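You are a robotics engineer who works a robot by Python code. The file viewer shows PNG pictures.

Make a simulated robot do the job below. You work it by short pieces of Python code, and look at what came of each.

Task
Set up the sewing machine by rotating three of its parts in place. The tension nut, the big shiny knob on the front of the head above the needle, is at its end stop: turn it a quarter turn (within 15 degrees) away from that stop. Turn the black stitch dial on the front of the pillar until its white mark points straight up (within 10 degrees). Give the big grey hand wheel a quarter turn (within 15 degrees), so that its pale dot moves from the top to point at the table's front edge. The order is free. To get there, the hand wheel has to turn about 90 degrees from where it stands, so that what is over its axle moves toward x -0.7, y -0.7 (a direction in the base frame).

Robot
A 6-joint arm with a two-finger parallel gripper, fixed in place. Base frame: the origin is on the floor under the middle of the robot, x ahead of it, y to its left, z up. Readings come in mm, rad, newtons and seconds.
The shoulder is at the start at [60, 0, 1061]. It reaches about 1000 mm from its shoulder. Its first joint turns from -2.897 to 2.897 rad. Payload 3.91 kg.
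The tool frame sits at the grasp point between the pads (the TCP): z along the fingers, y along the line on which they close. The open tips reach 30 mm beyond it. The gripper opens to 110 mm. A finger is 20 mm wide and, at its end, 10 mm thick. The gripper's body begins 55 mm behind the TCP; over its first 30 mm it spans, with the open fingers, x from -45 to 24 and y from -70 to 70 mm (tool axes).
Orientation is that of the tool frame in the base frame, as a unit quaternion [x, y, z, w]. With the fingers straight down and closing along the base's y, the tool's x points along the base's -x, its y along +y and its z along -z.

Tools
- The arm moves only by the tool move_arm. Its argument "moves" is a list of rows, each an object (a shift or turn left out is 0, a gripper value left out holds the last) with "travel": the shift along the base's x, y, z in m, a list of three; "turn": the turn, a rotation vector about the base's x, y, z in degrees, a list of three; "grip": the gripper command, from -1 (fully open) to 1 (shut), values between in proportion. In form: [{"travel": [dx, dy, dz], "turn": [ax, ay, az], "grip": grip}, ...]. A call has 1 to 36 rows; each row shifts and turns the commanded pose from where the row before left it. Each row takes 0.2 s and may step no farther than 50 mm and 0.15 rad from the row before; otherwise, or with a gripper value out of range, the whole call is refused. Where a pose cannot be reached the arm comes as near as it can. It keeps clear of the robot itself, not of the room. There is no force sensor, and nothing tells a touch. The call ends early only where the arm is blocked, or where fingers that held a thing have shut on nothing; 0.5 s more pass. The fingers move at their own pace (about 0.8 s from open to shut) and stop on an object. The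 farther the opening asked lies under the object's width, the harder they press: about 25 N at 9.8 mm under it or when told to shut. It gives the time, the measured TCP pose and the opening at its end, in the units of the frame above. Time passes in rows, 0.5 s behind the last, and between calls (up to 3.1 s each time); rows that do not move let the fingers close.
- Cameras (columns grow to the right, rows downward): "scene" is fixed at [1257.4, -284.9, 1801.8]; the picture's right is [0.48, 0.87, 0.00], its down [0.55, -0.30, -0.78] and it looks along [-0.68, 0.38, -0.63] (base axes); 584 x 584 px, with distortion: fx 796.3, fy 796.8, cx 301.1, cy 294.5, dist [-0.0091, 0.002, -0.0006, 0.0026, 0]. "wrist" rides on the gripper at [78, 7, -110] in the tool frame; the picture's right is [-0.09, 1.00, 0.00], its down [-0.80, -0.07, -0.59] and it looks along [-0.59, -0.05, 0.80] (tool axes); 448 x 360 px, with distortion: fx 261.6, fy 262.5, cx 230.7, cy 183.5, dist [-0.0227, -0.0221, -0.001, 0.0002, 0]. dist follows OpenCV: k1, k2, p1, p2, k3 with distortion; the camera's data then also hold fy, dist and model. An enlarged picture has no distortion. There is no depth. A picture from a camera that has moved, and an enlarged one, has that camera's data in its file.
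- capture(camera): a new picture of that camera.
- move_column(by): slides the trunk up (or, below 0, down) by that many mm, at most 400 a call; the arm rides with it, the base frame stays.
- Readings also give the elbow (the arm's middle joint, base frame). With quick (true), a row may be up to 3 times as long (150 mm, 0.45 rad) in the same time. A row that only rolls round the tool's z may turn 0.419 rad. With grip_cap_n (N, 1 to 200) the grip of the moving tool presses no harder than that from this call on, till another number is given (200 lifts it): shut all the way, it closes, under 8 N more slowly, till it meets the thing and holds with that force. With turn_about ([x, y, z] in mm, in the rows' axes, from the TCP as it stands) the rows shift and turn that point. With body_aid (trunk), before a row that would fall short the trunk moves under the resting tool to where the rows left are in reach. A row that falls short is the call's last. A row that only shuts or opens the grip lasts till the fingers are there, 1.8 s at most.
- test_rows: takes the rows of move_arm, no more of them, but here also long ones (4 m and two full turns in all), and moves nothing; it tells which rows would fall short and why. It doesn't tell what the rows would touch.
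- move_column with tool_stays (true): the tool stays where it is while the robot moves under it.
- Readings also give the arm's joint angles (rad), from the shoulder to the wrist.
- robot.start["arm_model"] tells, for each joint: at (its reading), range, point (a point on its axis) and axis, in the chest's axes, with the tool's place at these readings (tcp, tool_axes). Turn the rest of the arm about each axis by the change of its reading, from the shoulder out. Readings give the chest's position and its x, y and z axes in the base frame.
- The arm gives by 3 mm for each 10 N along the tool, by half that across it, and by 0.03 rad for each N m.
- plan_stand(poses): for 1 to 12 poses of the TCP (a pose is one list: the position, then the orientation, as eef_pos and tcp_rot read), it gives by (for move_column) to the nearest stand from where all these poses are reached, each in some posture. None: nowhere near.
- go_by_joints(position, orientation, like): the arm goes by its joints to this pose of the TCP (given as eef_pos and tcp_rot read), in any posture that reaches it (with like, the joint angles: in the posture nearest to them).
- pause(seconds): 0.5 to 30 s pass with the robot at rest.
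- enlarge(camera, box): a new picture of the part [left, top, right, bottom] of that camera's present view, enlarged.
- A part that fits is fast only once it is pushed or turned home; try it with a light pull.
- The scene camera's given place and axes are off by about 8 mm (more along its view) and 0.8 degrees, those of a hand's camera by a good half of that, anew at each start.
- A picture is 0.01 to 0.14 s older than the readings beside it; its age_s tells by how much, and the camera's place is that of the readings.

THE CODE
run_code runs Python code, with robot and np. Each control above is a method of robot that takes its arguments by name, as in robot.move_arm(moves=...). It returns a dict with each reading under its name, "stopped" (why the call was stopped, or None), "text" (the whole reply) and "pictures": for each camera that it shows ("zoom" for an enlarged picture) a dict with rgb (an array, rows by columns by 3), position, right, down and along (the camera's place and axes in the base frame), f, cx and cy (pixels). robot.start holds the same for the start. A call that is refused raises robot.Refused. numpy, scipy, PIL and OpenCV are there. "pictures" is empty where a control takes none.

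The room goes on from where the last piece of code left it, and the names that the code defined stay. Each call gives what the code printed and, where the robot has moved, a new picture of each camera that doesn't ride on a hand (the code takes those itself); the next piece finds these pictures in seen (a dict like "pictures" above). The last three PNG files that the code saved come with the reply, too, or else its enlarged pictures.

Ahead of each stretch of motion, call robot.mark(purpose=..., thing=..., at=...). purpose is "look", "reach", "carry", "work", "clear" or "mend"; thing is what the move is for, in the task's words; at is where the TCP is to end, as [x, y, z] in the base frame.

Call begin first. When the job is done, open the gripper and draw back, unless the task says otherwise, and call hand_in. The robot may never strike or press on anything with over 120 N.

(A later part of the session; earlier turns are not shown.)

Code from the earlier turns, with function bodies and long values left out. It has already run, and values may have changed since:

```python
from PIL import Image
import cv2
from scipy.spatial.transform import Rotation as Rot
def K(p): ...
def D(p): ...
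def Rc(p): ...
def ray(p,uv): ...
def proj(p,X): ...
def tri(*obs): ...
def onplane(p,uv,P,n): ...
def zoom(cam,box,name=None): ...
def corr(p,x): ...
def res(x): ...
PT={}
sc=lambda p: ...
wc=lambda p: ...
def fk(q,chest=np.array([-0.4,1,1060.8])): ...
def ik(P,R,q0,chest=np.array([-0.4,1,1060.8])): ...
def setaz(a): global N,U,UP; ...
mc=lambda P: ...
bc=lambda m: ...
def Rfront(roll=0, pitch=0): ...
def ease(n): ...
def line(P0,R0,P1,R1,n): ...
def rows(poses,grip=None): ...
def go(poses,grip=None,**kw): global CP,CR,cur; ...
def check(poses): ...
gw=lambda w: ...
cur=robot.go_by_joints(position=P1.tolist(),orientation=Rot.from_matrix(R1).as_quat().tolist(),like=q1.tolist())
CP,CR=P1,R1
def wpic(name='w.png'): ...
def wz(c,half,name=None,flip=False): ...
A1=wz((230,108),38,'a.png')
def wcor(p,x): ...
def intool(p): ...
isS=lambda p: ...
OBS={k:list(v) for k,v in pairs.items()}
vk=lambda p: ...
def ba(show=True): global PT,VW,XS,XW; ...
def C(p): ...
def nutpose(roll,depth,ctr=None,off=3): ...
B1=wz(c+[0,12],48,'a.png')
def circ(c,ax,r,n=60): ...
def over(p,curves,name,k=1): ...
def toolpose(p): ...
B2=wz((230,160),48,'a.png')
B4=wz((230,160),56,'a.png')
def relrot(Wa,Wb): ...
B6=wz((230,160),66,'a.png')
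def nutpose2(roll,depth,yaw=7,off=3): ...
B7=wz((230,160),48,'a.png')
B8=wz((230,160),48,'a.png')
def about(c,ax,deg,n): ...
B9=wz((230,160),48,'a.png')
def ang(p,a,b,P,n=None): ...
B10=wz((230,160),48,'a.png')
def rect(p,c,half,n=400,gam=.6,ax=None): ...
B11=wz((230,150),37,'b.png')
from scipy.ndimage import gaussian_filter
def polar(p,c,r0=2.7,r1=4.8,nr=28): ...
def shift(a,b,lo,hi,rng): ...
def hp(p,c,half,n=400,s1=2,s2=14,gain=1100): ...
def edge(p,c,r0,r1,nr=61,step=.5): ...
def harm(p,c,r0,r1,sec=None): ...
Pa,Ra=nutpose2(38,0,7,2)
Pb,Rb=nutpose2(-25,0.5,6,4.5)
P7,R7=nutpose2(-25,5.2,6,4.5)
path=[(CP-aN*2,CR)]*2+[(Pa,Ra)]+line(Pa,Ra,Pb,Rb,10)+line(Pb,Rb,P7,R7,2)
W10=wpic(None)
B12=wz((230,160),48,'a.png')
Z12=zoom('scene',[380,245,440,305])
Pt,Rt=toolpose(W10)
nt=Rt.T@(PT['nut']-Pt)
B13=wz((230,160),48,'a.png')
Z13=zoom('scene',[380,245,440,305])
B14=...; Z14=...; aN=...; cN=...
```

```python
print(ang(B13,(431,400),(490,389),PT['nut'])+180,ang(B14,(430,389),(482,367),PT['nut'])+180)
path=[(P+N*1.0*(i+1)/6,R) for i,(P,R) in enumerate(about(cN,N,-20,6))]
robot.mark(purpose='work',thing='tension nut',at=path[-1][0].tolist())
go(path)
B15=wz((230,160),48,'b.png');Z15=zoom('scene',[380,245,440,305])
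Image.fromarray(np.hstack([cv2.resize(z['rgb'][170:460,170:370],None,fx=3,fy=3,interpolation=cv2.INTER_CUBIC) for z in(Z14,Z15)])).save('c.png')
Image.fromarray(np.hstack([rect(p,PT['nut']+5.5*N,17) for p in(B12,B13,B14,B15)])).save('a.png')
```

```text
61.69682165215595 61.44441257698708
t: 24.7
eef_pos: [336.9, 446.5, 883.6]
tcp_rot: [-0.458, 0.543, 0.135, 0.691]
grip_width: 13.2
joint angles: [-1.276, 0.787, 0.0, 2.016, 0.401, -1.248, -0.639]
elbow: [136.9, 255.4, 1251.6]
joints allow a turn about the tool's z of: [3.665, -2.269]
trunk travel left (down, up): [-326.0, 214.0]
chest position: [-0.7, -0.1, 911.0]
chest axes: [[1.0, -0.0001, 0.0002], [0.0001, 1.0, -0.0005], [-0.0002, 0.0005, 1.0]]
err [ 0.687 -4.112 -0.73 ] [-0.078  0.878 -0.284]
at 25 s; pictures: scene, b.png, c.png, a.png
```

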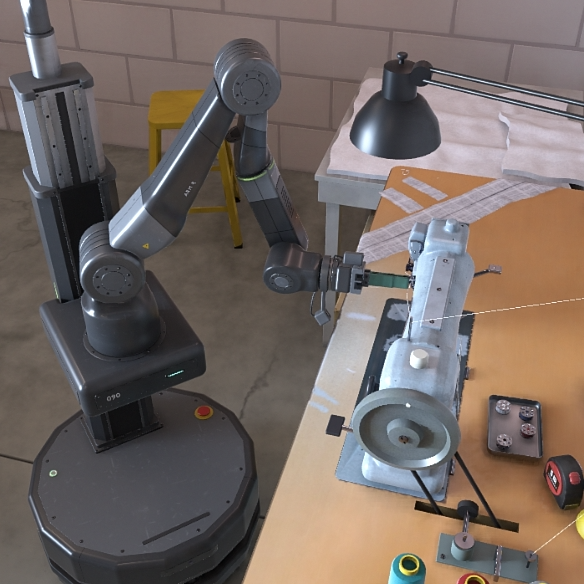

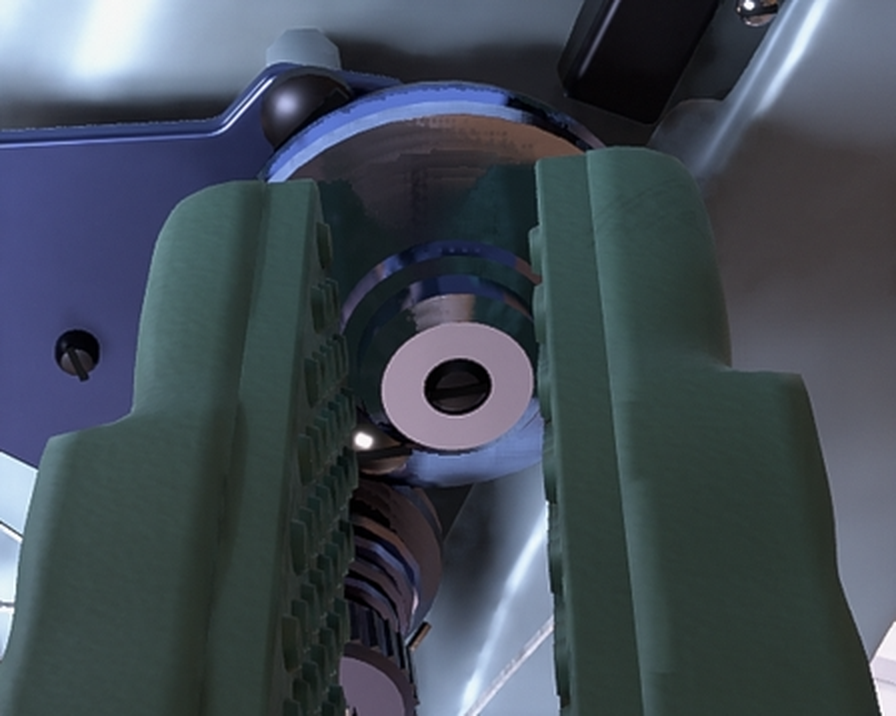

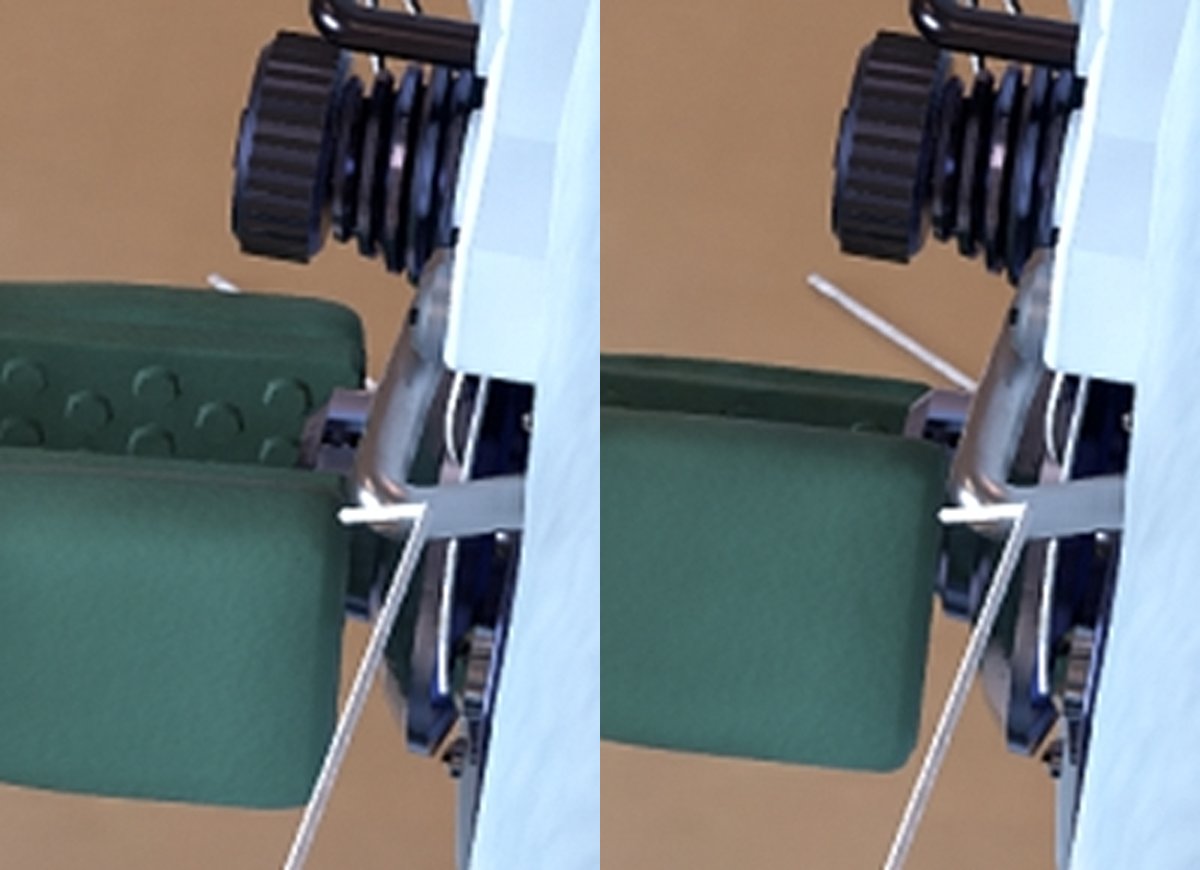

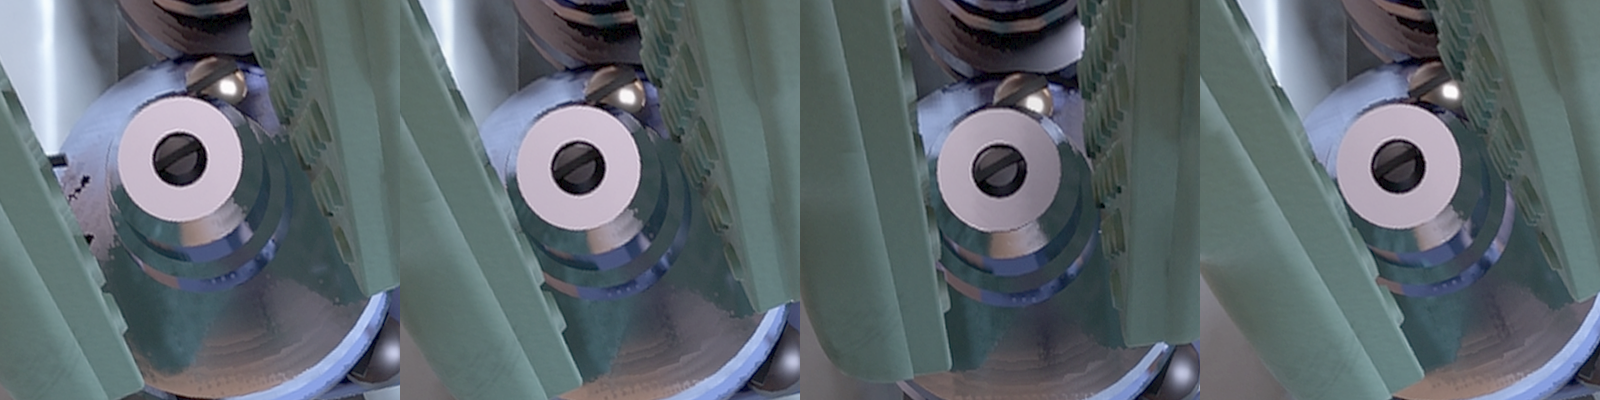

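```python
OBS['nut']+=[(B13,(460.5,390.5)),(B14,(456,376.5)),(B15,(457.5,385.5))];OBS['s1']+=[(B13,(85,376)),(B15,(77,352))]
ba(False)
B16=wz((230,150),37,'b.png')
def unwrap(p,c,r0,r1,a0,a1,w=1400,h=110):
    th=np.radians(np.linspace(a0,a1,w));r=np.linspace(r0,r1,h)
    X=c+r[:,None,None]*(np.sin(th)[None,:,None]*U+np.cos(th)[None,:,None]*UP)
    uv=proj(C(p),X.reshape(-1,3)).reshape(h,w,2).astype(np.float32)
    return (255*(cv2.remap(p['rgb'],uv[...,0],uv[...,1],cv2.INTER_CUBIC)/255.)**.7).astype(np.uint8)
Image.fromarray(np.vstack([unwrap(p,PT['nut']+9*N,13.8,17.5,100,240) for p in(A1,B4,B8,B9,B11,B12,B13,B14,B15,B16)])).save('a.png')
for p in(B12,B13,B14,B15):
    Pt,Rt=toolpose(p);print(Rt.T@(PT['nut']-Pt),np.degrees(mc(Rot.from_matrix(Rt@p['R'].T).as_rotvec())))
```

```text
cost 75.93729348713536 127 S [ 0.219 -0.799 -0.542  6.44   1.164  5.657] W [ 0.024  0.041  0.65   0.08  -1.453 -2.697] [ 9.541 30.034]
[-3.998 -0.433 25.592] [0.02  0.139 0.109]
[-4.105  0.842 24.768] [ 0.083  0.193 -0.038]
[-4.265  0.647 26.471] [-0.098  0.249  0.099]
[-5.502  0.736 27.558] [0.003 0.123 0.229]
at 25 s; pictures: b.png, a.png
```

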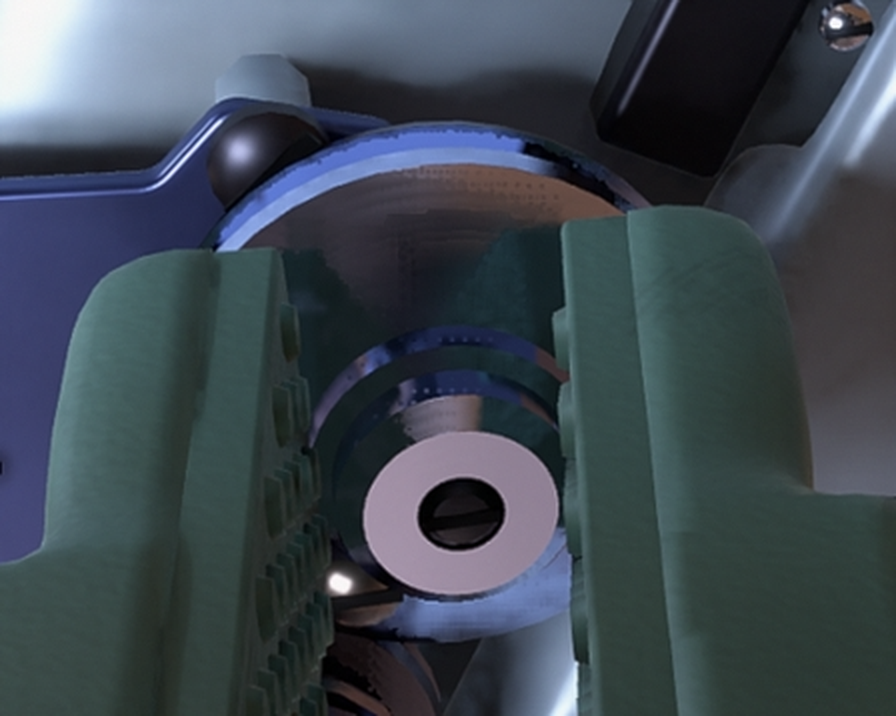

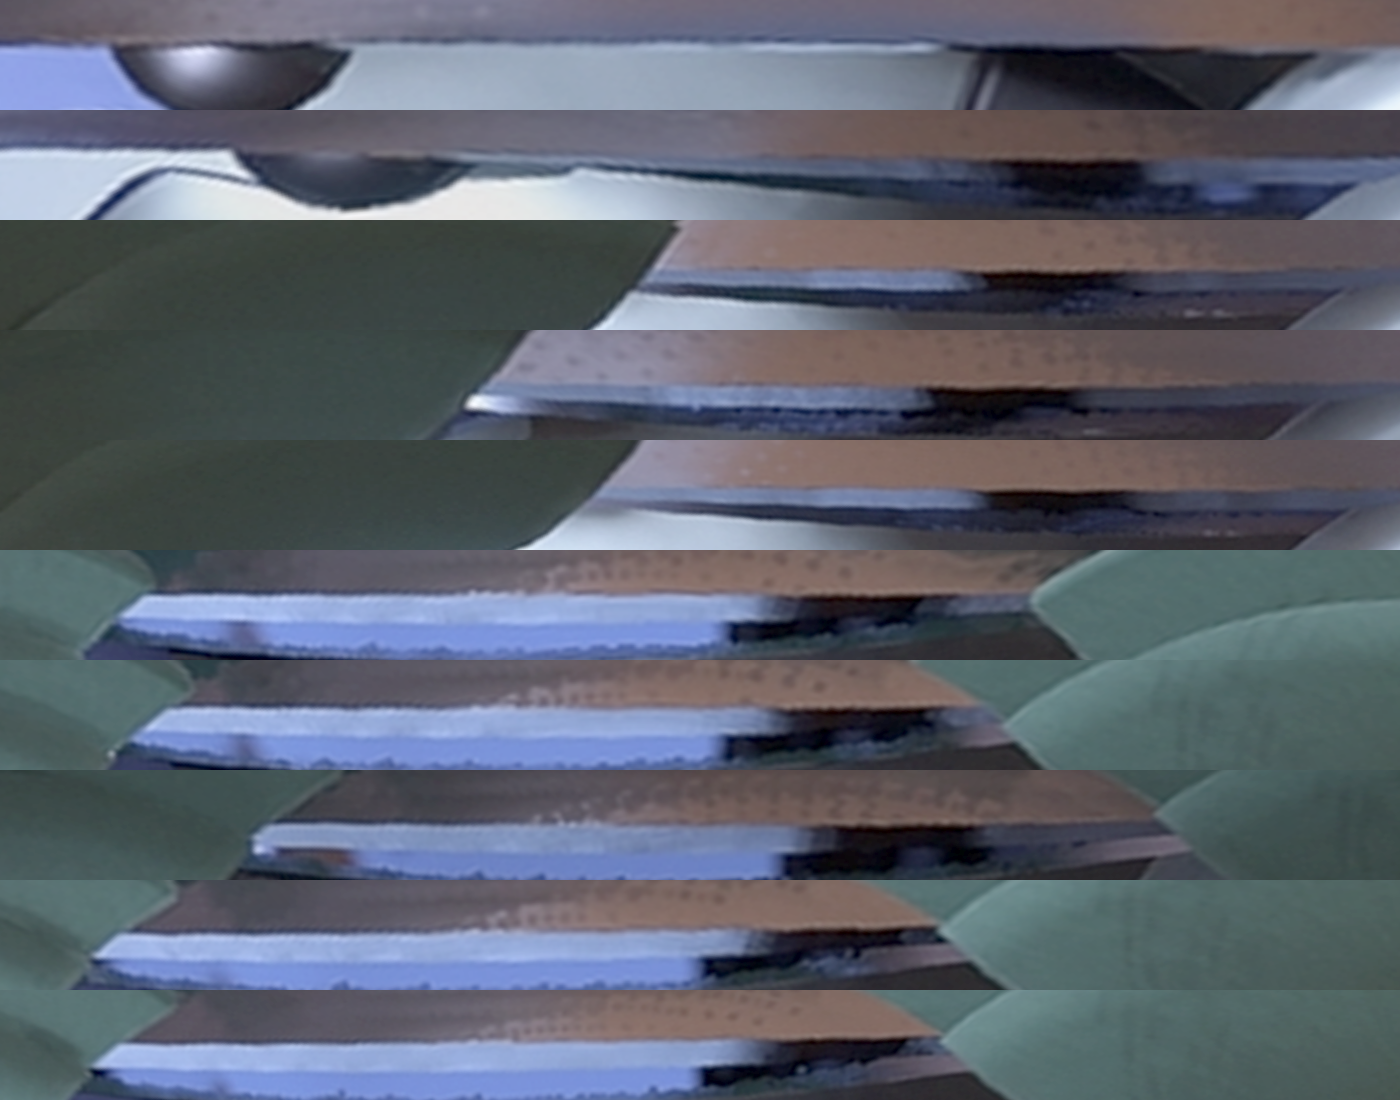

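```python
def ph(p,c,r0,r1,a0,a1,ns=(32,36,40,48)):
    th,r=edge(p,c,r0,r1,81,.25);d=np.degrees(th);m=(d>=a0)&(d<=a1);t=th[m];y=r[m];y=y-gaussian_filter(r,20,mode='wrap')[m]
    y=np.clip(y,-.07,.07);w=np.hanning(len(t))**.3 if a1-a0<350 else np.ones(len(t));o=[]
    for n in ns:
        H=2*(w*y*np.exp(1j*n*t)).sum()/w.sum();o.append('%d: %.3f @%5.1f'%(n,abs(H),np.degrees(np.angle(H))/n))
    return '  '.join(o)
for nm,p,a0,a1 in(('A1',A1,140,190),('B8',B8,170,194),('B9',B9,155,190),('B11',B11,166,195),('B12',B12,122,168),('B13',B13,123,168),('B14',B14,135,172),('B15',B15,120,168),('B16',B16,120,168)):
    print(nm,ph(p,PT['nut']+9*N,14.9,15.9,a0,a1))
for nm,p in(('B1',B1),('B2',B2),('B4',B4),('B12',B12),('B13',B13),('B14',B14),('B15',B15),('B16',B16)):
    print(nm,ph(p,PT['nut'],4.85,5.55,0,360,(24,28,32,36,40,48)))
def slot(p):
    g=rect(p,PT['nut'],2,121,1).astype(float).mean(2);g=np.log(gaussian_filter(g,2)+5);gy,gx=np.gradient(g)
    y,x=np.mgrid[-2:2:121j,-2:2:121j];m=np.hypot(x,y)<1.2
    return np.degrees(.5*np.angle(((gx+1j*gy)**2)[m].sum()))%180
print([round(slot(p),1) for p in(A1,B1,B2,B4,B6,B7,B8,B9,B10,B11,B12,B13,B14,B15,B16)])
```

```text
A1 32: 0.007 @  3.1  36: 0.017 @  1.8  40: 0.020 @  0.4  48: 0.002 @  2.5
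B8 32: 0.024 @  0.2  36: 0.024 @  0.0  40: 0.022 @ -0.1  48: 0.011 @ -0.2
B9 32: 0.010 @  1.7  36: 0.014 @  1.1  40: 0.017 @  0.5  48: 0.011 @ -1.0
B11 32: 0.020 @  1.8  36: 0.023 @  0.7  40: 0.023 @  0.3  48: 0.013 @ -0.3
B12 32: 0.011 @ -2.6  36: 0.021 @  3.7  40: 0.027 @ -0.0  48: 0.007 @  1.8
B13 32: 0.012 @ -0.7  36: 0.011 @  4.3  40: 0.018 @ -0.1  48: 0.011 @  2.0
B14 32: 0.019 @ -4.2  36: 0.025 @  4.0  40: 0.026 @  1.2  48: 0.013 @ -2.7
B15 32: 0.016 @ -2.6  36: 0.015 @  3.9  40: 0.012 @ -0.4  48: 0.008 @ -1.4
B16 32: 0.016 @ -3.2  36: 0.022 @  3.5  40: 0.024 @ -0.3  48: 0.007 @  2.8
B1 24: 0.003 @  5.9  28: 0.003 @ -4.7  32: 0.003 @  0.2  36: 0.003 @  4.5  40: 0.010 @  0.4  48: 0.005 @ -0.3
B2 24: 0.002 @ -6.0  28: 0.002 @  5.8  32: 0.004 @ -0.2  36: 0.003 @  1.3  40: 0.004 @ -0.1  48: 0.005 @ -1.7
B4 24: 0.001 @ -2.3  28: 0.001 @ -5.6  32: 0.006 @ -3.5  36: 0.003 @  1.7  40: 0.008 @ -1.0  48: 0.002 @  2.9
B12 24: 0.001 @ -0.9  28: 0.001 @ -6.3  32: 0.001 @  3.8  36: 0.001 @  4.6  40: 0.002 @ -0.3  48: 0.001 @ -3.4
B13 24: 0.001 @ -3.2  28: 0.003 @ -3.3  32: 0.001 @  2.4  36: 0.003 @ -3.1  40: 0.007 @ -0.2  48: 0.005 @ -3.0
B14 24: 0.003 @ -3.1  28: 0.002 @  3.5  32: 0.006 @ -5.5  36: 0.004 @ -4.6  40: 0.005 @  0.7  48: 0.004 @ -2.6
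B15 24: 0.001 @  5.5  28: 0.003 @  2.9  32: 0.004 @  5.1  36: 0.005 @ -4.1  40: 0.002 @  1.4  48: 0.001 @ -3.6
B16 24: 0.003 @  7.0  28: 0.003 @ -3.7  32: 0.003 @  5.0  36: 0.003 @ -0.6  40: 0.004 @  1.0  48: 0.002 @ -1.4
[np.float64(59.2), np.float64(59.7), np.float64(60.8), np.float64(59.2), np.float64(61.1), np.float64(59.2), np.float64(58.7), np.float64(58.5), np.float64(58.7), np.float64(58.6), np.float64(58.8), np.float64(59.9), np.float64(59.7), np.float64(63.5), np.float64(61.5)]
at 25 s; pictures: none, as the robot has not moved
```

```python
cb=PT['nut']+5.0*N+10.3*UP+.8*U
def grid(im):
    im=im.copy();n=im.shape[0];im[::4,n//2]=(255,0,0);im[n//2,::4]=(255,0,0);return im
L=[A1,B1,B2,B6,B7,B9,B12,B13,B14,B16]
T=[grid(rect(p,cb,3.5,300,.55)) for p in L]
Image.fromarray(np.vstack([np.hstack(T[:5]),np.hstack(T[5:])])).save('a.png')
T=[grid(rect(p,PT['nut'],3,300,.45)) for p in L]
Image.fromarray(np.vstack([np.hstack(T[:5]),np.hstack(T[5:])])).save('b.png')
W11=wpic('w.png')
```

```text
at 25 s; pictures: a.png, b.png, w.png
```

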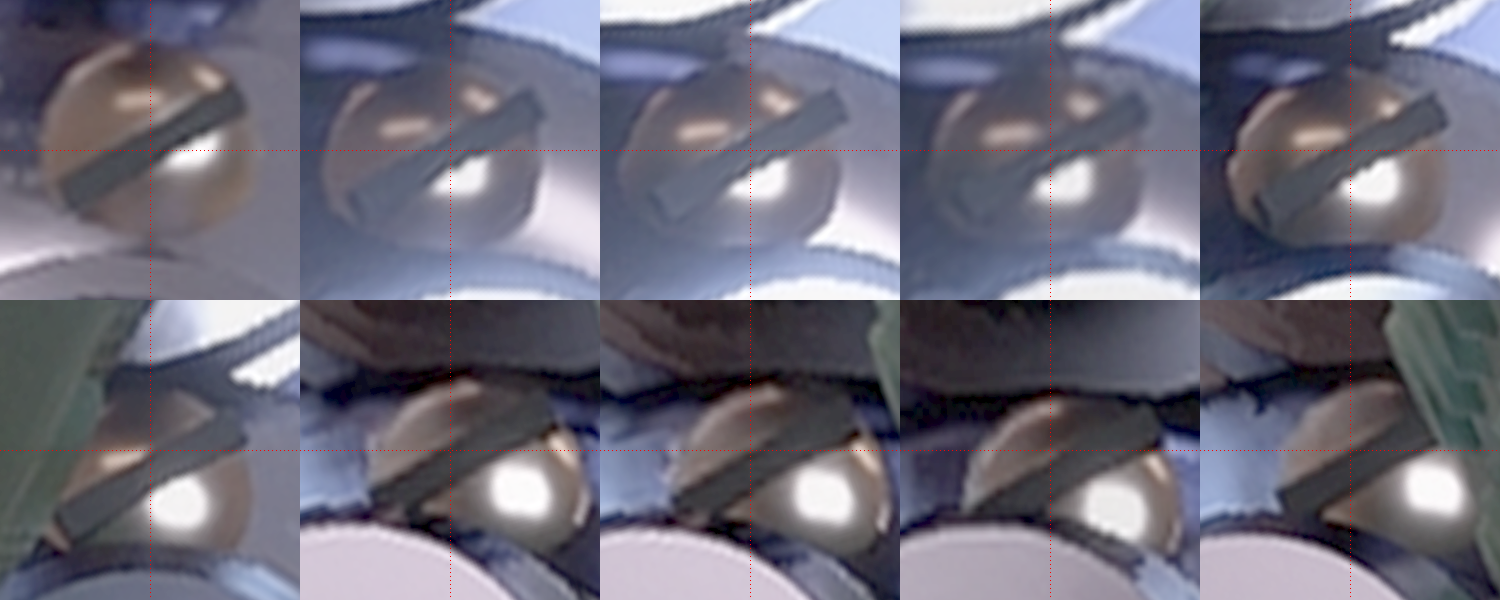

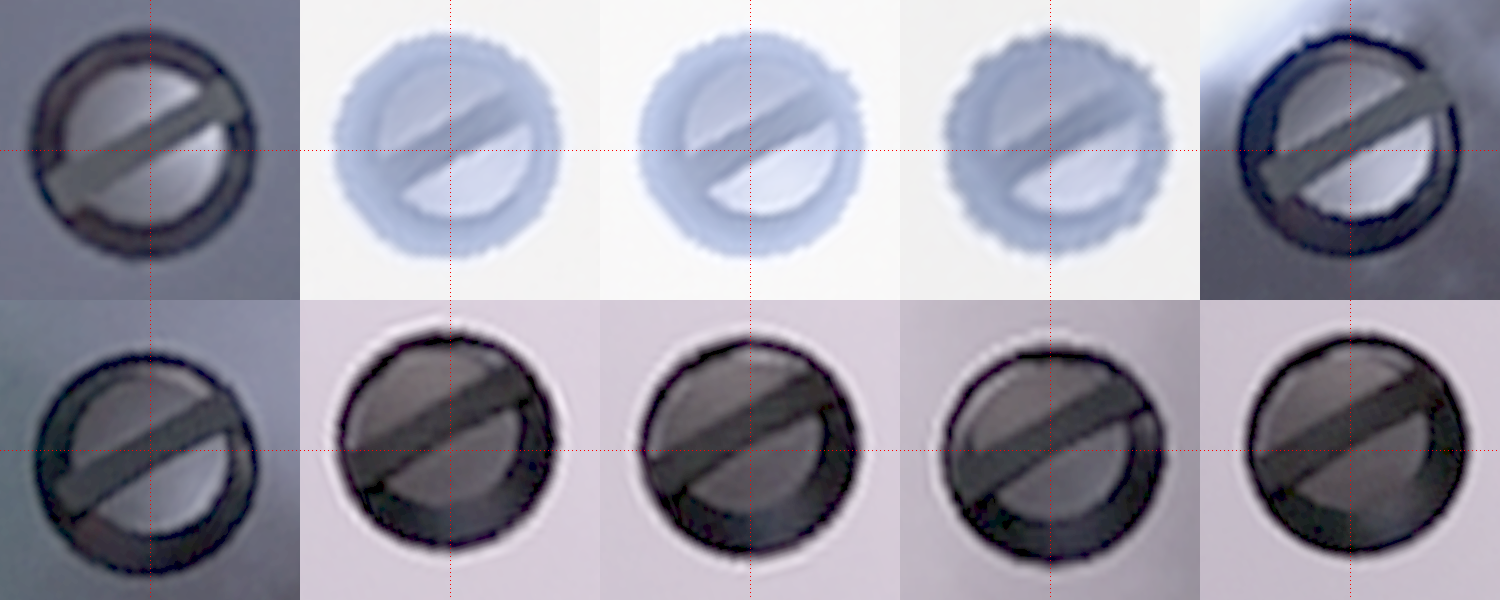

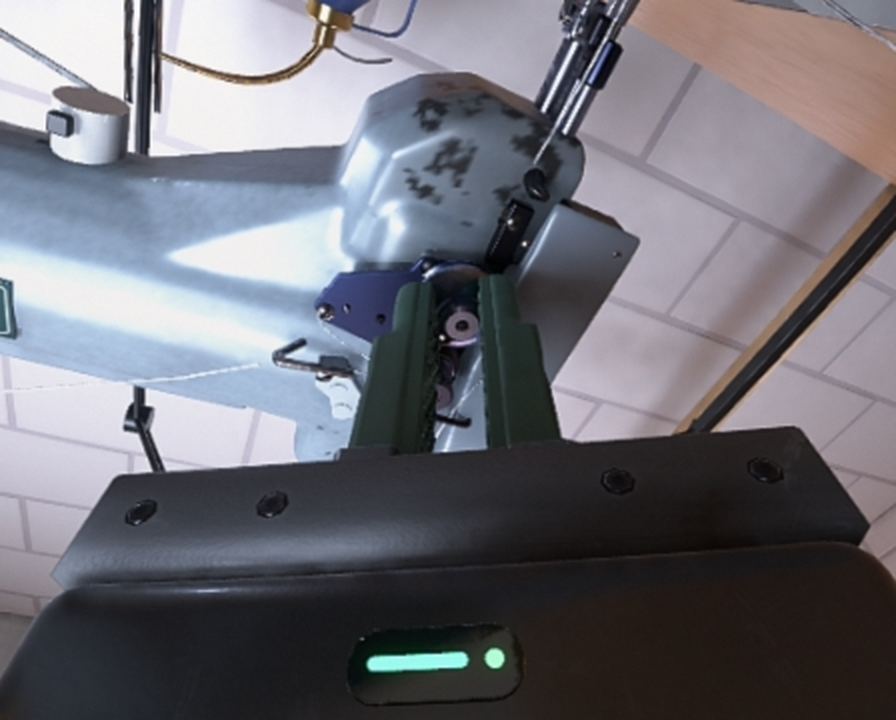

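```python
from scipy.ndimage import map_coordinates
def edge2(p,c,r0,r1,step=.5):
    th=np.radians(np.arange(0,360,step));r=np.linspace(r0,r1,41)
    X=c+r[:,None,None]*(np.sin(th)[None,:,None]*U+np.cos(th)[None,:,None]*UP)
    uv=proj(C(p),X.reshape(-1,3)).reshape(len(r),-1,2)
    g=map_coordinates(p['rgb'].astype(float).mean(2),[uv[...,1],uv[...,0]],order=3)
    d=np.abs(np.gradient(gaussian_filter(g,(1.5,.7)),axis=0))**3
    return th,(d*r[:,None]).sum(0)/d.sum(0)
def spec(ps,c,r0,r1,ns=range(10,66)):
    es=[]
    for p in ps:
        th,r=edge2(p,c,r0,r1);A=np.stack([f(k*th) for k in range(6) for f in(np.cos,np.sin)],1);es.append(np.clip(r-A@np.linalg.lstsq(A,r,rcond=None)[0],-.09,.09))
    e=np.mean(es,0);H={n:2*(e*np.exp(1j*n*th)).mean() for n in ns};top=sorted(H,key=lambda n:-abs(H[n]))[:4]
    return [(n,round(float(abs(H[n])),4),round(float(np.degrees(np.angle(H[n]))/n),1)) for n in top]
rng=np.random.default_rng(0)
def many(n=16):
    c=proj(wcor(robot.capture(camera='wrist')['pictures']['wrist'],XW),PT['nut'])[0]
    return [wz(c+rng.uniform(-6,6,2)+[0,-8],rng.uniform(30,38)) for i in range(n)]
M1=many(20)
print('face now',spec(M1,PT['nut'],4.75,5.65));print('hole now',spec(M1,PT['nut'],1.95,2.65))
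for nm,p in(('B1',B1),('B2',B2),('B4',B4),('B7',B7),('B9',B9),('B11',B11),('B12',B12),('B13',B13),('B14',B14),('B15',B15)):print(nm,spec([p],PT['nut'],1.95,2.65)[:2],spec([p],PT['nut'],4.75,5.65)[:2])
print('face start',spec([B1,B2,B4,B6],PT['nut'],4.75,5.65))
```

```text
face now [(18, 0.0112, 4.9), (13, 0.011, 6.9), (15, 0.0098, -2.6), (16, 0.0081, -9.3)]
hole now [(20, 0.0008, -6.6), (15, 0.0007, -6.4), (16, 0.0007, -2.7), (40, 0.0007, -4.2)]
B1 [(20, 0.0078, 6.6), (14, 0.0076, -3.2)] [(16, 0.0099, 4.9), (40, 0.0092, 0.4)]
B2 [(13, 0.0098, -0.4), (11, 0.0092, -7.4)] [(31, 0.0069, 1.2), (29, 0.0058, 4.6)]
B4 [(10, 0.0129, -8.0), (19, 0.0105, 2.3)] [(15, 0.0089, -9.1), (10, 0.0086, -4.8)]
B7 [(10, 0.0099, -17.6), (20, 0.0078, -6.7)] [(10, 0.0209, 0.2), (15, 0.0171, -10.7)]
B9 [(16, 0.0047, 10.5), (14, 0.0039, 4.6)] [(17, 0.0164, 5.0), (14, 0.0154, -0.1)]
B11 [(10, 0.0073, -16.3), (19, 0.0058, -8.6)] [(10, 0.0225, -2.3), (14, 0.0212, 9.9)]
B12 [(16, 0.0049, -4.1), (12, 0.0039, 5.7)] [(14, 0.0044, -2.7), (10, 0.0037, 7.5)]
B13 [(13, 0.004, -2.1), (23, 0.0038, 0.5)] [(16, 0.0095, 9.4), (18, 0.0087, 4.9)]
B14 [(29, 0.0055, -4.9), (19, 0.0054, 5.2)] [(11, 0.0195, -3.4), (22, 0.0115, -5.2)]
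B15 [(10, 0.0061, 16.1), (14, 0.004, 1.2)] [(13, 0.0124, 5.0), (10, 0.0114, -5.9)]
face start [(31, 0.0054, 2.7), (40, 0.005, 0.1), (34, 0.0042, -5.2), (14, 0.0033, 8.1)]
at 25 s; pictures: 109_zoom.png, 110_zoom.png, 111_zoom.png
```

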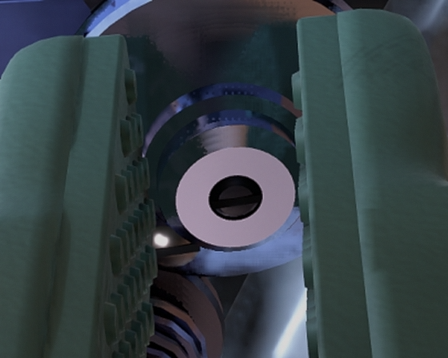

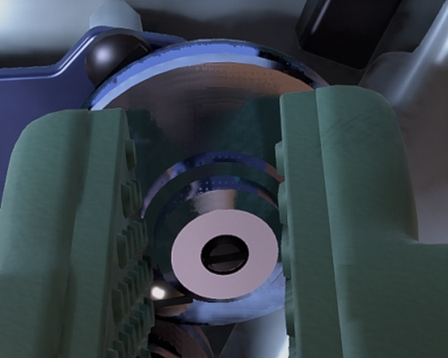

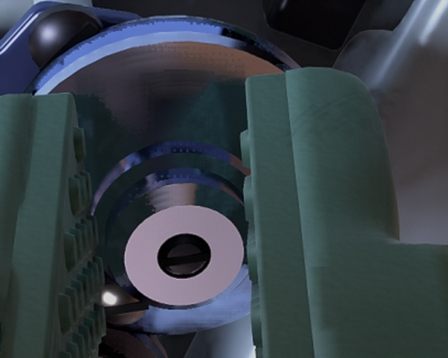

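```python
def spec2(ps,c,r0,r1,a0,a1,ns=range(20,66),show=False):
    es=[]
    for p in ps:
        th,r=edge2(p,c,r0,r1);es.append(r-gaussian_filter(r,12,mode='wrap'))
    e=np.mean(np.clip(es,-.07,.07),0);d=np.degrees(th);m=(d>=a0)&(d<=a1);w=np.hanning(m.sum())**.4
    H={n:2*(w*e[m]*np.exp(1j*n*th[m])).sum()/w.sum() for n in ns};top=sorted(H,key=lambda n:-abs(H[n]))[:3]+[40]
    return [(n,round(float(abs(H[n])),4),round(float(np.degrees(np.angle(H[n]))/n),1)) for n in top]
M1+=many(20)
print('face',spec2(M1[:20],PT['nut'],4.8,5.6,70,260),spec2(M1[20:],PT['nut'],4.8,5.6,70,260))
print('rim',spec2(M1,PT['nut']+9*N,14.9,15.9,120,168))
for nm,p in(('B1',B1),('B2',B2),('B4',B4),('B6',B6),('B12',B12),('B13',B13),('B14',B14),('B15',B15),('B16',B16)):print(nm,spec2([p],PT['nut'],4.8,5.6,70,270))
av=np.mean([rect(p,PT['nut']-2*UP,10,900,.55).astype(float) for p in M1],0);Image.fromarray(av.astype(np.uint8)).save('a.png')
```

```text
face [(21, 0.0058, 7.8), (20, 0.0052, 0.1), (40, 0.0041, -1.9), (40, 0.0041, -1.9)] [(21, 0.0061, 8.1), (20, 0.0057, 0.6), (22, 0.0044, -1.2), (40, 0.0042, -1.9)]
code34:9: RuntimeWarning: invalid value encountered in divide
  return th,(d*r[:,None]).sum(0)/d.sum(0)
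rim [(20, nan, nan), (21, nan, nan), (22, nan, nan), (40, nan, nan)]
B1 [(39, 0.0102, -2.4), (40, 0.0097, 1.2), (62, 0.0084, 1.5), (40, 0.0097, 1.2)]
B2 [(30, 0.0113, -3.0), (31, 0.0082, 2.4), (29, 0.0077, 3.6), (40, 0.0039, -1.7)]
B4 [(40, 0.0102, -0.7), (31, 0.0096, 4.1), (41, 0.0095, 3.2), (40, 0.0102, -0.7)]
B6 [(34, 0.0102, -3.7), (35, 0.0091, 1.8), (33, 0.0091, 1.8), (40, 0.0047, 0.8)]
B12 [(50, 0.0042, 2.9), (38, 0.0039, 2.2), (51, 0.0039, -1.3), (40, 0.0019, 0.3)]
B13 [(20, 0.0084, 2.9), (21, 0.0081, -6.5), (40, 0.0075, -0.5), (40, 0.0075, -0.5)]
B14 [(27, 0.0097, 1.0), (41, 0.0095, -3.6), (26, 0.0087, -4.6), (40, 0.0063, 1.0)]
B15 [(21, 0.0068, 8.3), (39, 0.0057, 2.8), (40, 0.0054, -2.5), (40, 0.0054, -2.5)]
B16 [(22, 0.0069, 0.4), (21, 0.0068, -7.7), (20, 0.0046, 1.7), (40, 0.0025, -2.7)]
at 25 s; pictures: a.png
```

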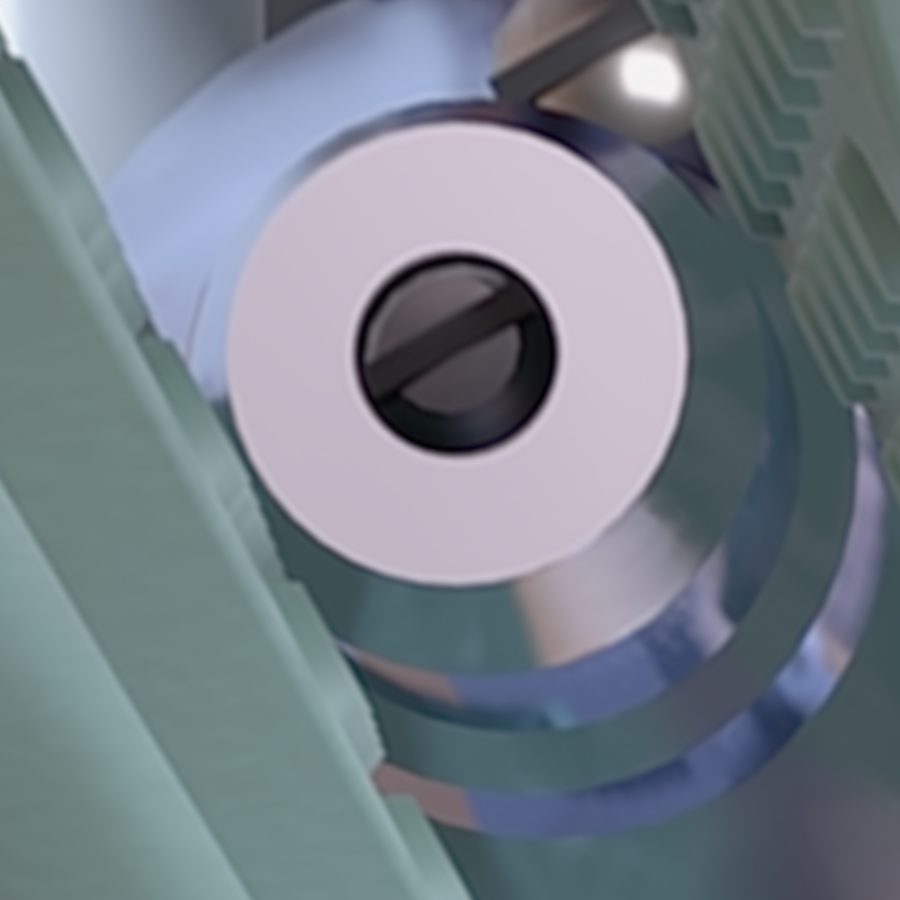

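```python
def centre(p,c=None):
    c=PT['nut'].copy() if c is None else c.copy()
    for i in range(3):
        th,r=edge2(p,c,1.85,2.75);c=c+2*(r*np.sin(th)).mean()*U+2*(r*np.cos(th)).mean()*UP
    return c
def spec3(ps,dep,r0,r1,a0,a1,ns=range(28,56)):
    es=[]
    for p in ps:
        th,r=edge2(p,centre(p)+dep*N,r0,r1);r=np.nan_to_num(r,nan=(r0+r1)/2);es.append(r-gaussian_filter(r,12,mode='wrap'))
    e=np.mean(np.clip(es,-.07,.07),0);d=np.degrees(th);m=(d>=a0)&(d<=a1);w=np.hanning(m.sum())**.4
    H={n:2*(w*e[m]*np.exp(1j*n*th[m])).sum()/w.sum() for n in ns};top=sorted(H,key=lambda n:-abs(H[n]))[:3]+[40]
    return [(n,round(float(abs(H[n])),4),round(float(np.degrees(np.angle(H[n]))/n),1)) for n in top]
import warnings;warnings.simplefilter('ignore')
print('face',spec3(M1[:20],0,4.85,5.55,30,280),spec3(M1[20:],0,4.85,5.55,30,280))
print('rim',spec3([B15,B16],9,14.9,15.9,120,168),spec3([B14],9,14.9,15.9,135,172),spec3([B12,B13],9,14.9,15.9,123,168))
for nm,p in(('B1',B1),('B2',B2),('B4',B4),('B6',B6),('B12',B12),('B13',B13),('B14',B14),('B15',B15),('B16',B16)):print(nm,spec3([p],0,4.85,5.55,30,280))
```

```text
face [(40, 0.0055, -0.1), (39, 0.0035, -4.1), (41, 0.003, 3.7), (40, 0.0055, -0.1)] [(40, 0.0057, -0.1), (39, 0.0037, -4.0), (28, 0.0029, 6.0), (40, 0.0057, -0.1)]
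rim [(28, 0.0194, 1.8), (37, 0.019, -1.6), (38, 0.0189, 2.2), (40, 0.0176, 0.3)] [(37, 0.025, -1.3), (38, 0.0249, 2.8), (36, 0.0247, 4.3), (40, 0.0236, 1.5)] [(41, 0.023, 3.6), (42, 0.0228, -1.6), (40, 0.0225, 0.0), (40, 0.0225, 0.0)]
B1 [(40, 0.0109, 1.1), (39, 0.0098, -2.1), (47, 0.0084, 0.2), (40, 0.0109, 1.1)]
B2 [(30, 0.0107, -2.4), (31, 0.0084, 2.6), (37, 0.0063, -3.5), (40, 0.0044, -1.2)]
B4 [(31, 0.0107, 4.0), (30, 0.0101, 0.5), (29, 0.0096, -3.1), (40, 0.0089, -0.4)]
B6 [(34, 0.0079, -2.5), (36, 0.0074, -1.7), (50, 0.0073, 1.8), (40, 0.0048, 1.9)]
B12 [(40, 0.0047, 0.6), (52, 0.004, 1.9), (39, 0.004, -2.8), (40, 0.0047, 0.6)]
B13 [(40, 0.008, -0.5), (39, 0.0057, -4.4), (44, 0.0047, -2.2), (40, 0.008, -0.5)]
B14 [(40, 0.0093, 1.8), (34, 0.0085, -1.8), (41, 0.0077, -3.3), (40, 0.0093, 1.8)]
B15 [(40, 0.0061, -0.2), (39, 0.0054, 4.4), (36, 0.0046, 4.9), (40, 0.0061, -0.2)]
B16 [(40, 0.0037, -0.5), (28, 0.0031, -5.8), (41, 0.0025, 2.4), (40, 0.0037, -0.5)]
at 25 s; pictures: none, as the robot has not moved
```

```python
Pt,Rt=toolpose(B15);nt=Rt.T@(centre(B15)-Pt);print(nt)
cN=CP+CR@[-4.6,0,28]
robot.mark(purpose='work',thing='tension nut',at=about(cN,N,91,1)[-1][0].tolist())
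go(about(cN,N,5,3));TURN=5
def findc(p):
    g=rect(p,PT['nut'],6,241,1).astype(float).mean(2);gy,gx=np.gradient(gaussian_filter(np.log(g+10),2))
    y,x=np.mgrid[-60:61,-60:61]/20;r=np.hypot(x,y)+1e-6;k=np.exp(-((r-2.3)/.1)**2)
    from scipy.signal import fftconvolve
    sc_=fftconvolve(gx,(k*x/r)[::-1,::-1],'valid')+fftconvolve(gy,(k*y/r)[::-1,::-1],'valid');i,j=np.unravel_index(sc_.argmax(),sc_.shape)
    return centre0(p,PT['nut']+(j-60)/20*U-(i-60)/20*UP)
centre0=centre
def phase(ps,dep,r0,r1,a0,a1,cs):
    es=[]
    for p,c in zip(ps,cs):
        th,r=edge2(p,c+dep*N,r0,r1);r=np.nan_to_num(r,nan=(r0+r1)/2);es.append(r-gaussian_filter(r,12,mode='wrap'))
    e=np.mean(np.clip(es,-.07,.07),0);i=np.arange(int(a0*2),int(a1*2))%720;w=np.hanning(len(i))**.4
    H={n:2*(w*e[i]*np.exp(1j*n*th[i])).sum()/w.sum() for n in range(28,56)};top=max(H,key=lambda n:abs(H[n]))
    return 'top %d amp %.4f phase %.1f'%(top,abs(H[40]),np.degrees(np.angle(H[40]))/40%9)
def readnut(n=24):
    c=proj(wcor(robot.capture(camera='wrist')['pictures']['wrist'],XW),PT['nut'])[0]
    M=[wz(c+rng.uniform(-3,3,2)+[0,-12],rng.uniform(33,38)) for i in range(n)]
    c0=np.median([findc(p) for p in M[:5]],0);cs=[centre0(p,c0) for p in M];cs=[np.median(cs,0)]*n
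    xr=mc(CR[:,0]);a=np.degrees(np.arctan2(xr[0],xr[2]))%360
    print('face',phase(M,0,4.85,5.55,a-120,a+120,cs),'| rim',phase(M,9,14.9,15.9,a-32,a+25,cs))
    Pt,Rt=toolpose(M[0]);print('nut in tool',Rt.T@(cs[0]-Pt),'lag',np.degrees(mc(Rot.from_matrix(Rt@CR.T).as_rotvec())))
    av=np.mean([rect(p,cs[0]+3*N,19,870,.6).astype(float) for p in M],0).astype(np.uint8)
    z=zoom('scene',[380,245,440,305]);Image.fromarray(np.hstack([av,cv2.resize(z['rgb'][170:460,170:370],None,fx=3,fy=3,interpolation=cv2.INTER_CUBIC)])).save('a.png')
    return M,cs
M2,cs2=readnut()
```

```text
[-5.512  0.545 27.541]
t: 25.6
eef_pos: [336.4, 446.7, 883.2]
tcp_rot: [-0.438, 0.555, 0.157, 0.69]
grip_width: 12.6
joint angles: [-1.278, 0.794, 0.0, 2.014, 0.405, -1.264, -0.574]
elbow: [138.7, 258.2, 1249.5]
joints allow a turn about the tool's z of: [3.491, -2.443]
trunk travel left (down, up): [-326.0, 214.0]
chest position: [-0.9, 0.0, 911.0]
chest axes: [[1.0, 0.0001, 0.0005], [-0.0001, 1.0, -0.0006], [-0.0005, 0.0006, 1.0]]
err [ 0.535 -4.32  -0.691] [ 0.097 -0.454 -0.401]
face top 40 amp 0.0058 phase 0.5 | rim top 41 amp 0.0165 phase 0.6
nut in tool [-5.787  0.631 28.28 ] lag [ 0.033 -0.327 -0.441]
at 26 s; pictures: scene, a.png
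```

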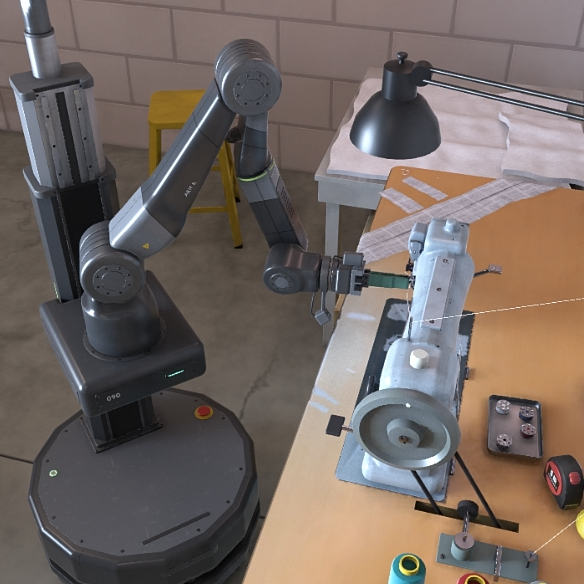

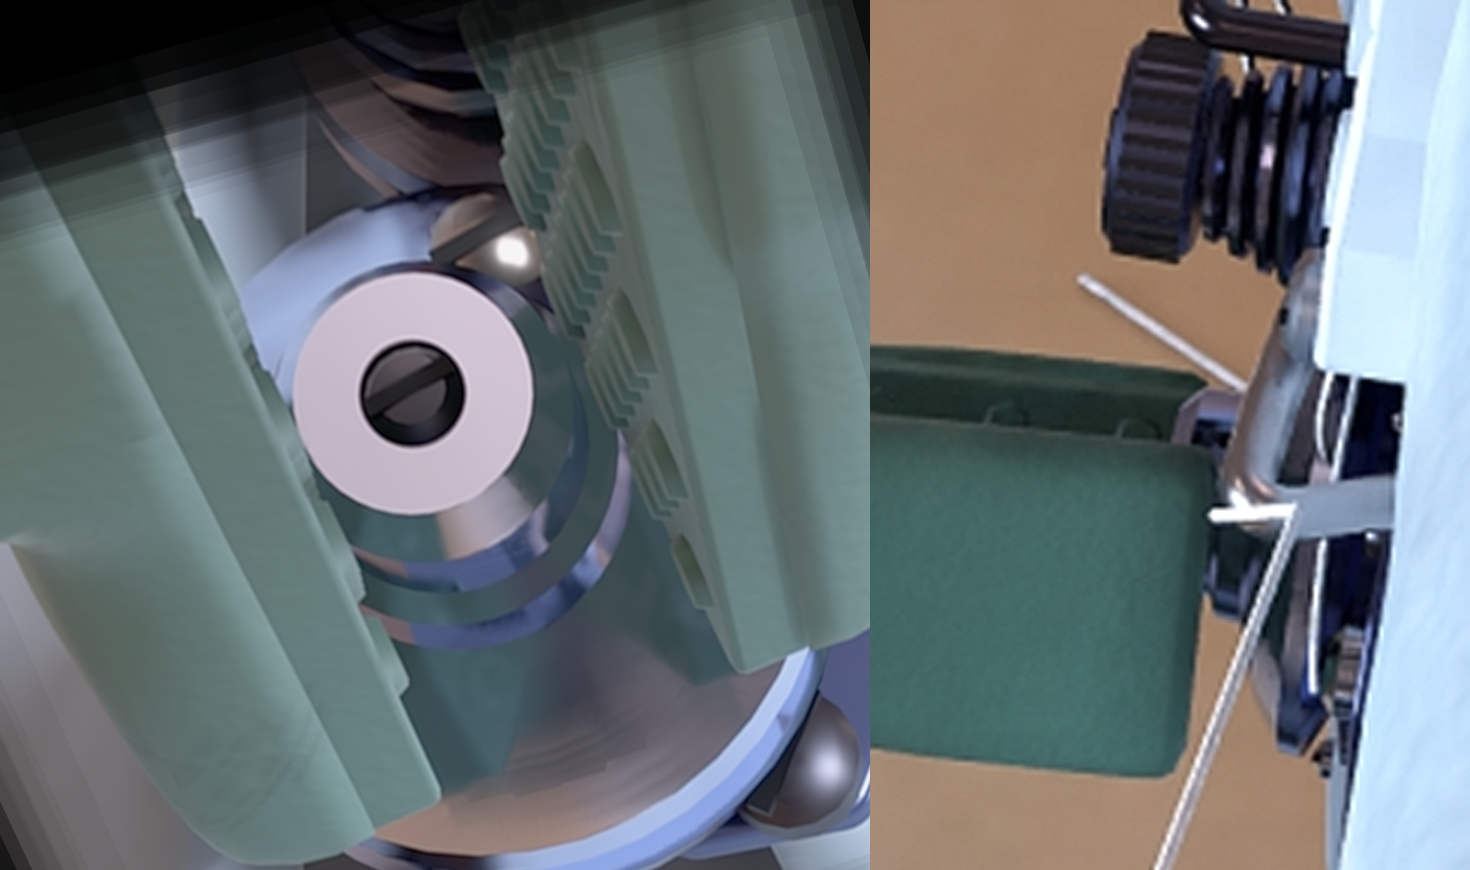

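```python
cs1=[np.median([centre0(p) for p in M1],0)]
def avg(M,c,half,n,gam=.6):
    a=np.array([rect(p,c,half,n,gam).astype(float).mean(2) for p in M]);a[a<1]=np.nan;return np.nan_to_num(np.nanmean(a,0))
def rotreg(Ma,ca,Mb,cb_,dep,r0,r1,a0,a1):
    out=[]
    for M,c in((Ma,ca),(Mb,cb_)):
        g=avg(M,c+dep*N,r1+1,601);th=np.radians(np.arange(a0-4,a1+4,.1));r=np.linspace(r0,r1,40);k=300/(r1+1)
        P=map_coordinates(g,[300-k*np.outer(r,np.cos(th)),300+k*np.outer(r,np.sin(th))],order=1);out.append(np.gradient(gaussian_filter(np.minimum(P,150),(1,5)),axis=1))
    a,b=out;cc=[np.corrcoef(a[:,40:-40].ravel(),b[:,40+i:b.shape[1]-40+i].ravel())[0,1] for i in range(-39,40)];return (np.argmax(cc)-39)/10,round(max(cc),2)
print('slot',rotreg(M1,cs1[0],M2,cs2[0],-.3,.7,1.9,0,360))
print('brass',rotreg(M1,cs1[0],M2,cs2[0],5.2,8.7,10.3,-10,2))
c14=centre0(B14);c13=centre0(B13)
print('B14 slot',rotreg(M1,cs1[0],[B14],c14,-.3,.7,1.9,0,360),'brass',rotreg(M1,cs1[0],[B14],c14,5.2,8.7,10.3,-10,2))
print('B13 slot',rotreg(M1,cs1[0],[B13],c13,-.3,.7,1.9,0,360),'brass',rotreg(M1,cs1[0],[B13],c13,5.2,8.7,10.3,-10,2))
T=[]
for M,c in(([B12],centre0(B12)),([B13],c13),([B14],c14),(M1,cs1[0]),(M2,cs2[0])):
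    T.append(grid(np.repeat(avg(M,c+5.2*N+10.3*UP+.8*U,3.5,300,.5).astype(np.uint8)[...,None],3,2)))
Image.fromarray(np.hstack(T)).save('a.png')
B17=wz((230,160),48,'b.png')
for p,u,c in((B12,(66,373),centre0(B12)),(B13,(85,376),c13),(B15,(77,352),cs1[0])):print(mc(onplane(C(p),u,PT['s1'],N)-c))
```

```text
slot (np.float64(0.7), np.float64(0.98))
brass (np.float64(1.3), np.float64(0.88))
B14 slot (np.float64(0.3), np.float64(0.62)) brass (np.float64(1.1), np.float64(0.32))
B13 slot (np.float64(-0.1), np.float64(0.8)) brass (np.float64(0.3), np.float64(0.73))
[21.654 15.622 15.643]
[21.5   15.622 15.624]
[21.654 15.622 15.585]
at 26 s; pictures: a.png, b.png
```

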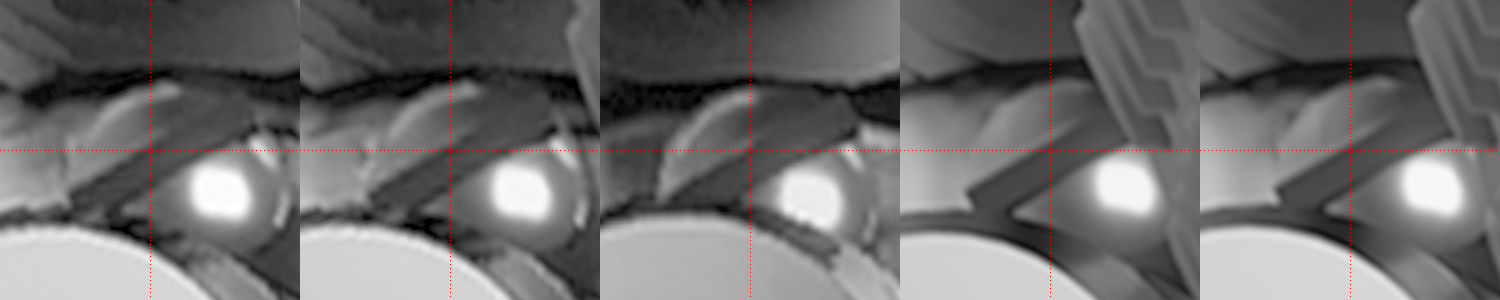

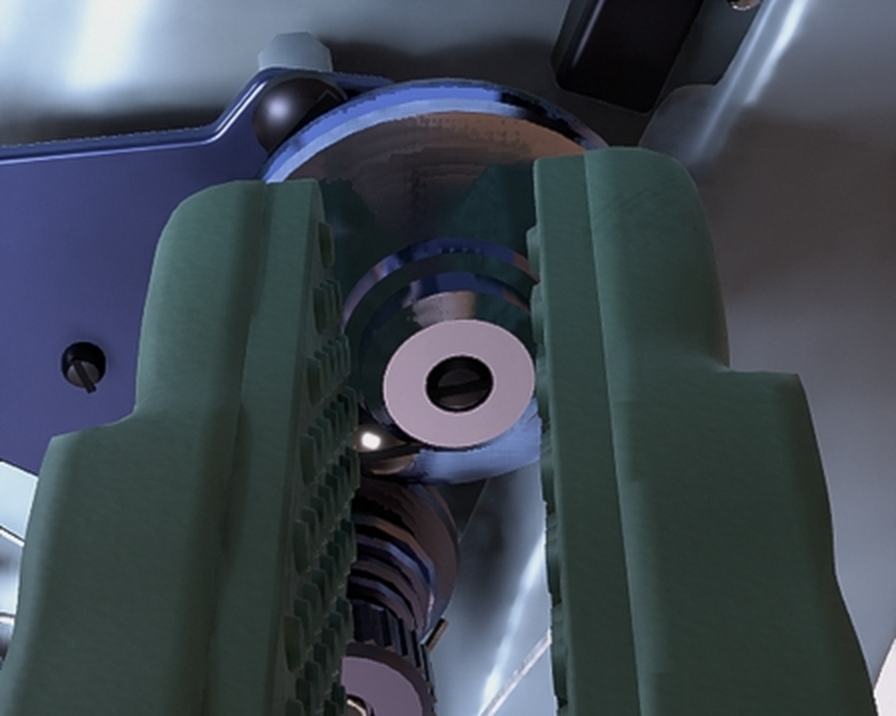

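```python
print('plate check',mc(onplane(C(B17),(83,364),PT['s1'],N)-cs2[0]))
NC=PT['nut']-bc([0,.3,.3])
def nutpose3(roll,depth,tilt=12,off=4.5):
    R=Rot.from_rotvec(N*np.radians(roll)).as_matrix()@Rot.from_rotvec(UP*np.radians(tilt)).as_matrix()@Rfront(0)
    return NC+N*depth-30*R[:,2]+R[:,0]*off,R
Pa,Ra=nutpose3(-35,3.5);Pb,Rb=nutpose3(-35,5.2)
path=[(CP-3.5*N,CR)]*3+line(CP-3.5*N,CR,Pa,Ra,3)+[(Pb,Rb)]
print(robot.test_rows(moves=rows(path+[nutpose3(r,15) for r in range(-35,66,5)]))['text'])
robot.mark(purpose='mend',thing='tension nut',at=Pb.tolist())
go(path,gw(19))
B18=wz((230,160),48,'b.png');c=findc(B18);Pt,Rt=toolpose(B18);nt=Rt.T@(c-Pt);print('nut in tool',nt,'axis at 4 deep',Rt.T@(c+4*N-Pt))
z=zoom('scene',[380,245,440,305]);Image.fromarray(cv2.resize(z['rgb'][170:460,170:370],None,fx=3,fy=3,interpolation=cv2.INTER_CUBIC)).save('c.png')
```

```text
plate check [22.162 15.622 15.458]
every row is in reach
t: 27.2
eef_pos: [340.7, 447.1, 888.3]
tcp_rot: [-0.529, 0.528, 0.121, 0.654]
grip_width: 18.4
joint angles: [-1.227, 0.709, 0.0, 2.035, 0.295, -1.072, -0.717]
elbow: [140.3, 229.8, 1271.0]
joints allow a turn about the tool's z of: [3.665, -2.269]
trunk travel left (down, up): [-326.0, 214.0]
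chest position: [-0.8, 0.4, 911.0]
chest axes: [[1.0, 0.0001, 0.0003], [-0.0001, 1.0, -0.001], [-0.0003, 0.001, 1.0]]
err [ 0.308 -1.107  0.207] [ 0.204 -0.13   0.179]
nut in tool [-3.583  1.124 24.358] axis at 4 deep [-3.569  0.297 28.272]
at 27 s; pictures: scene, b.png, c.png
```

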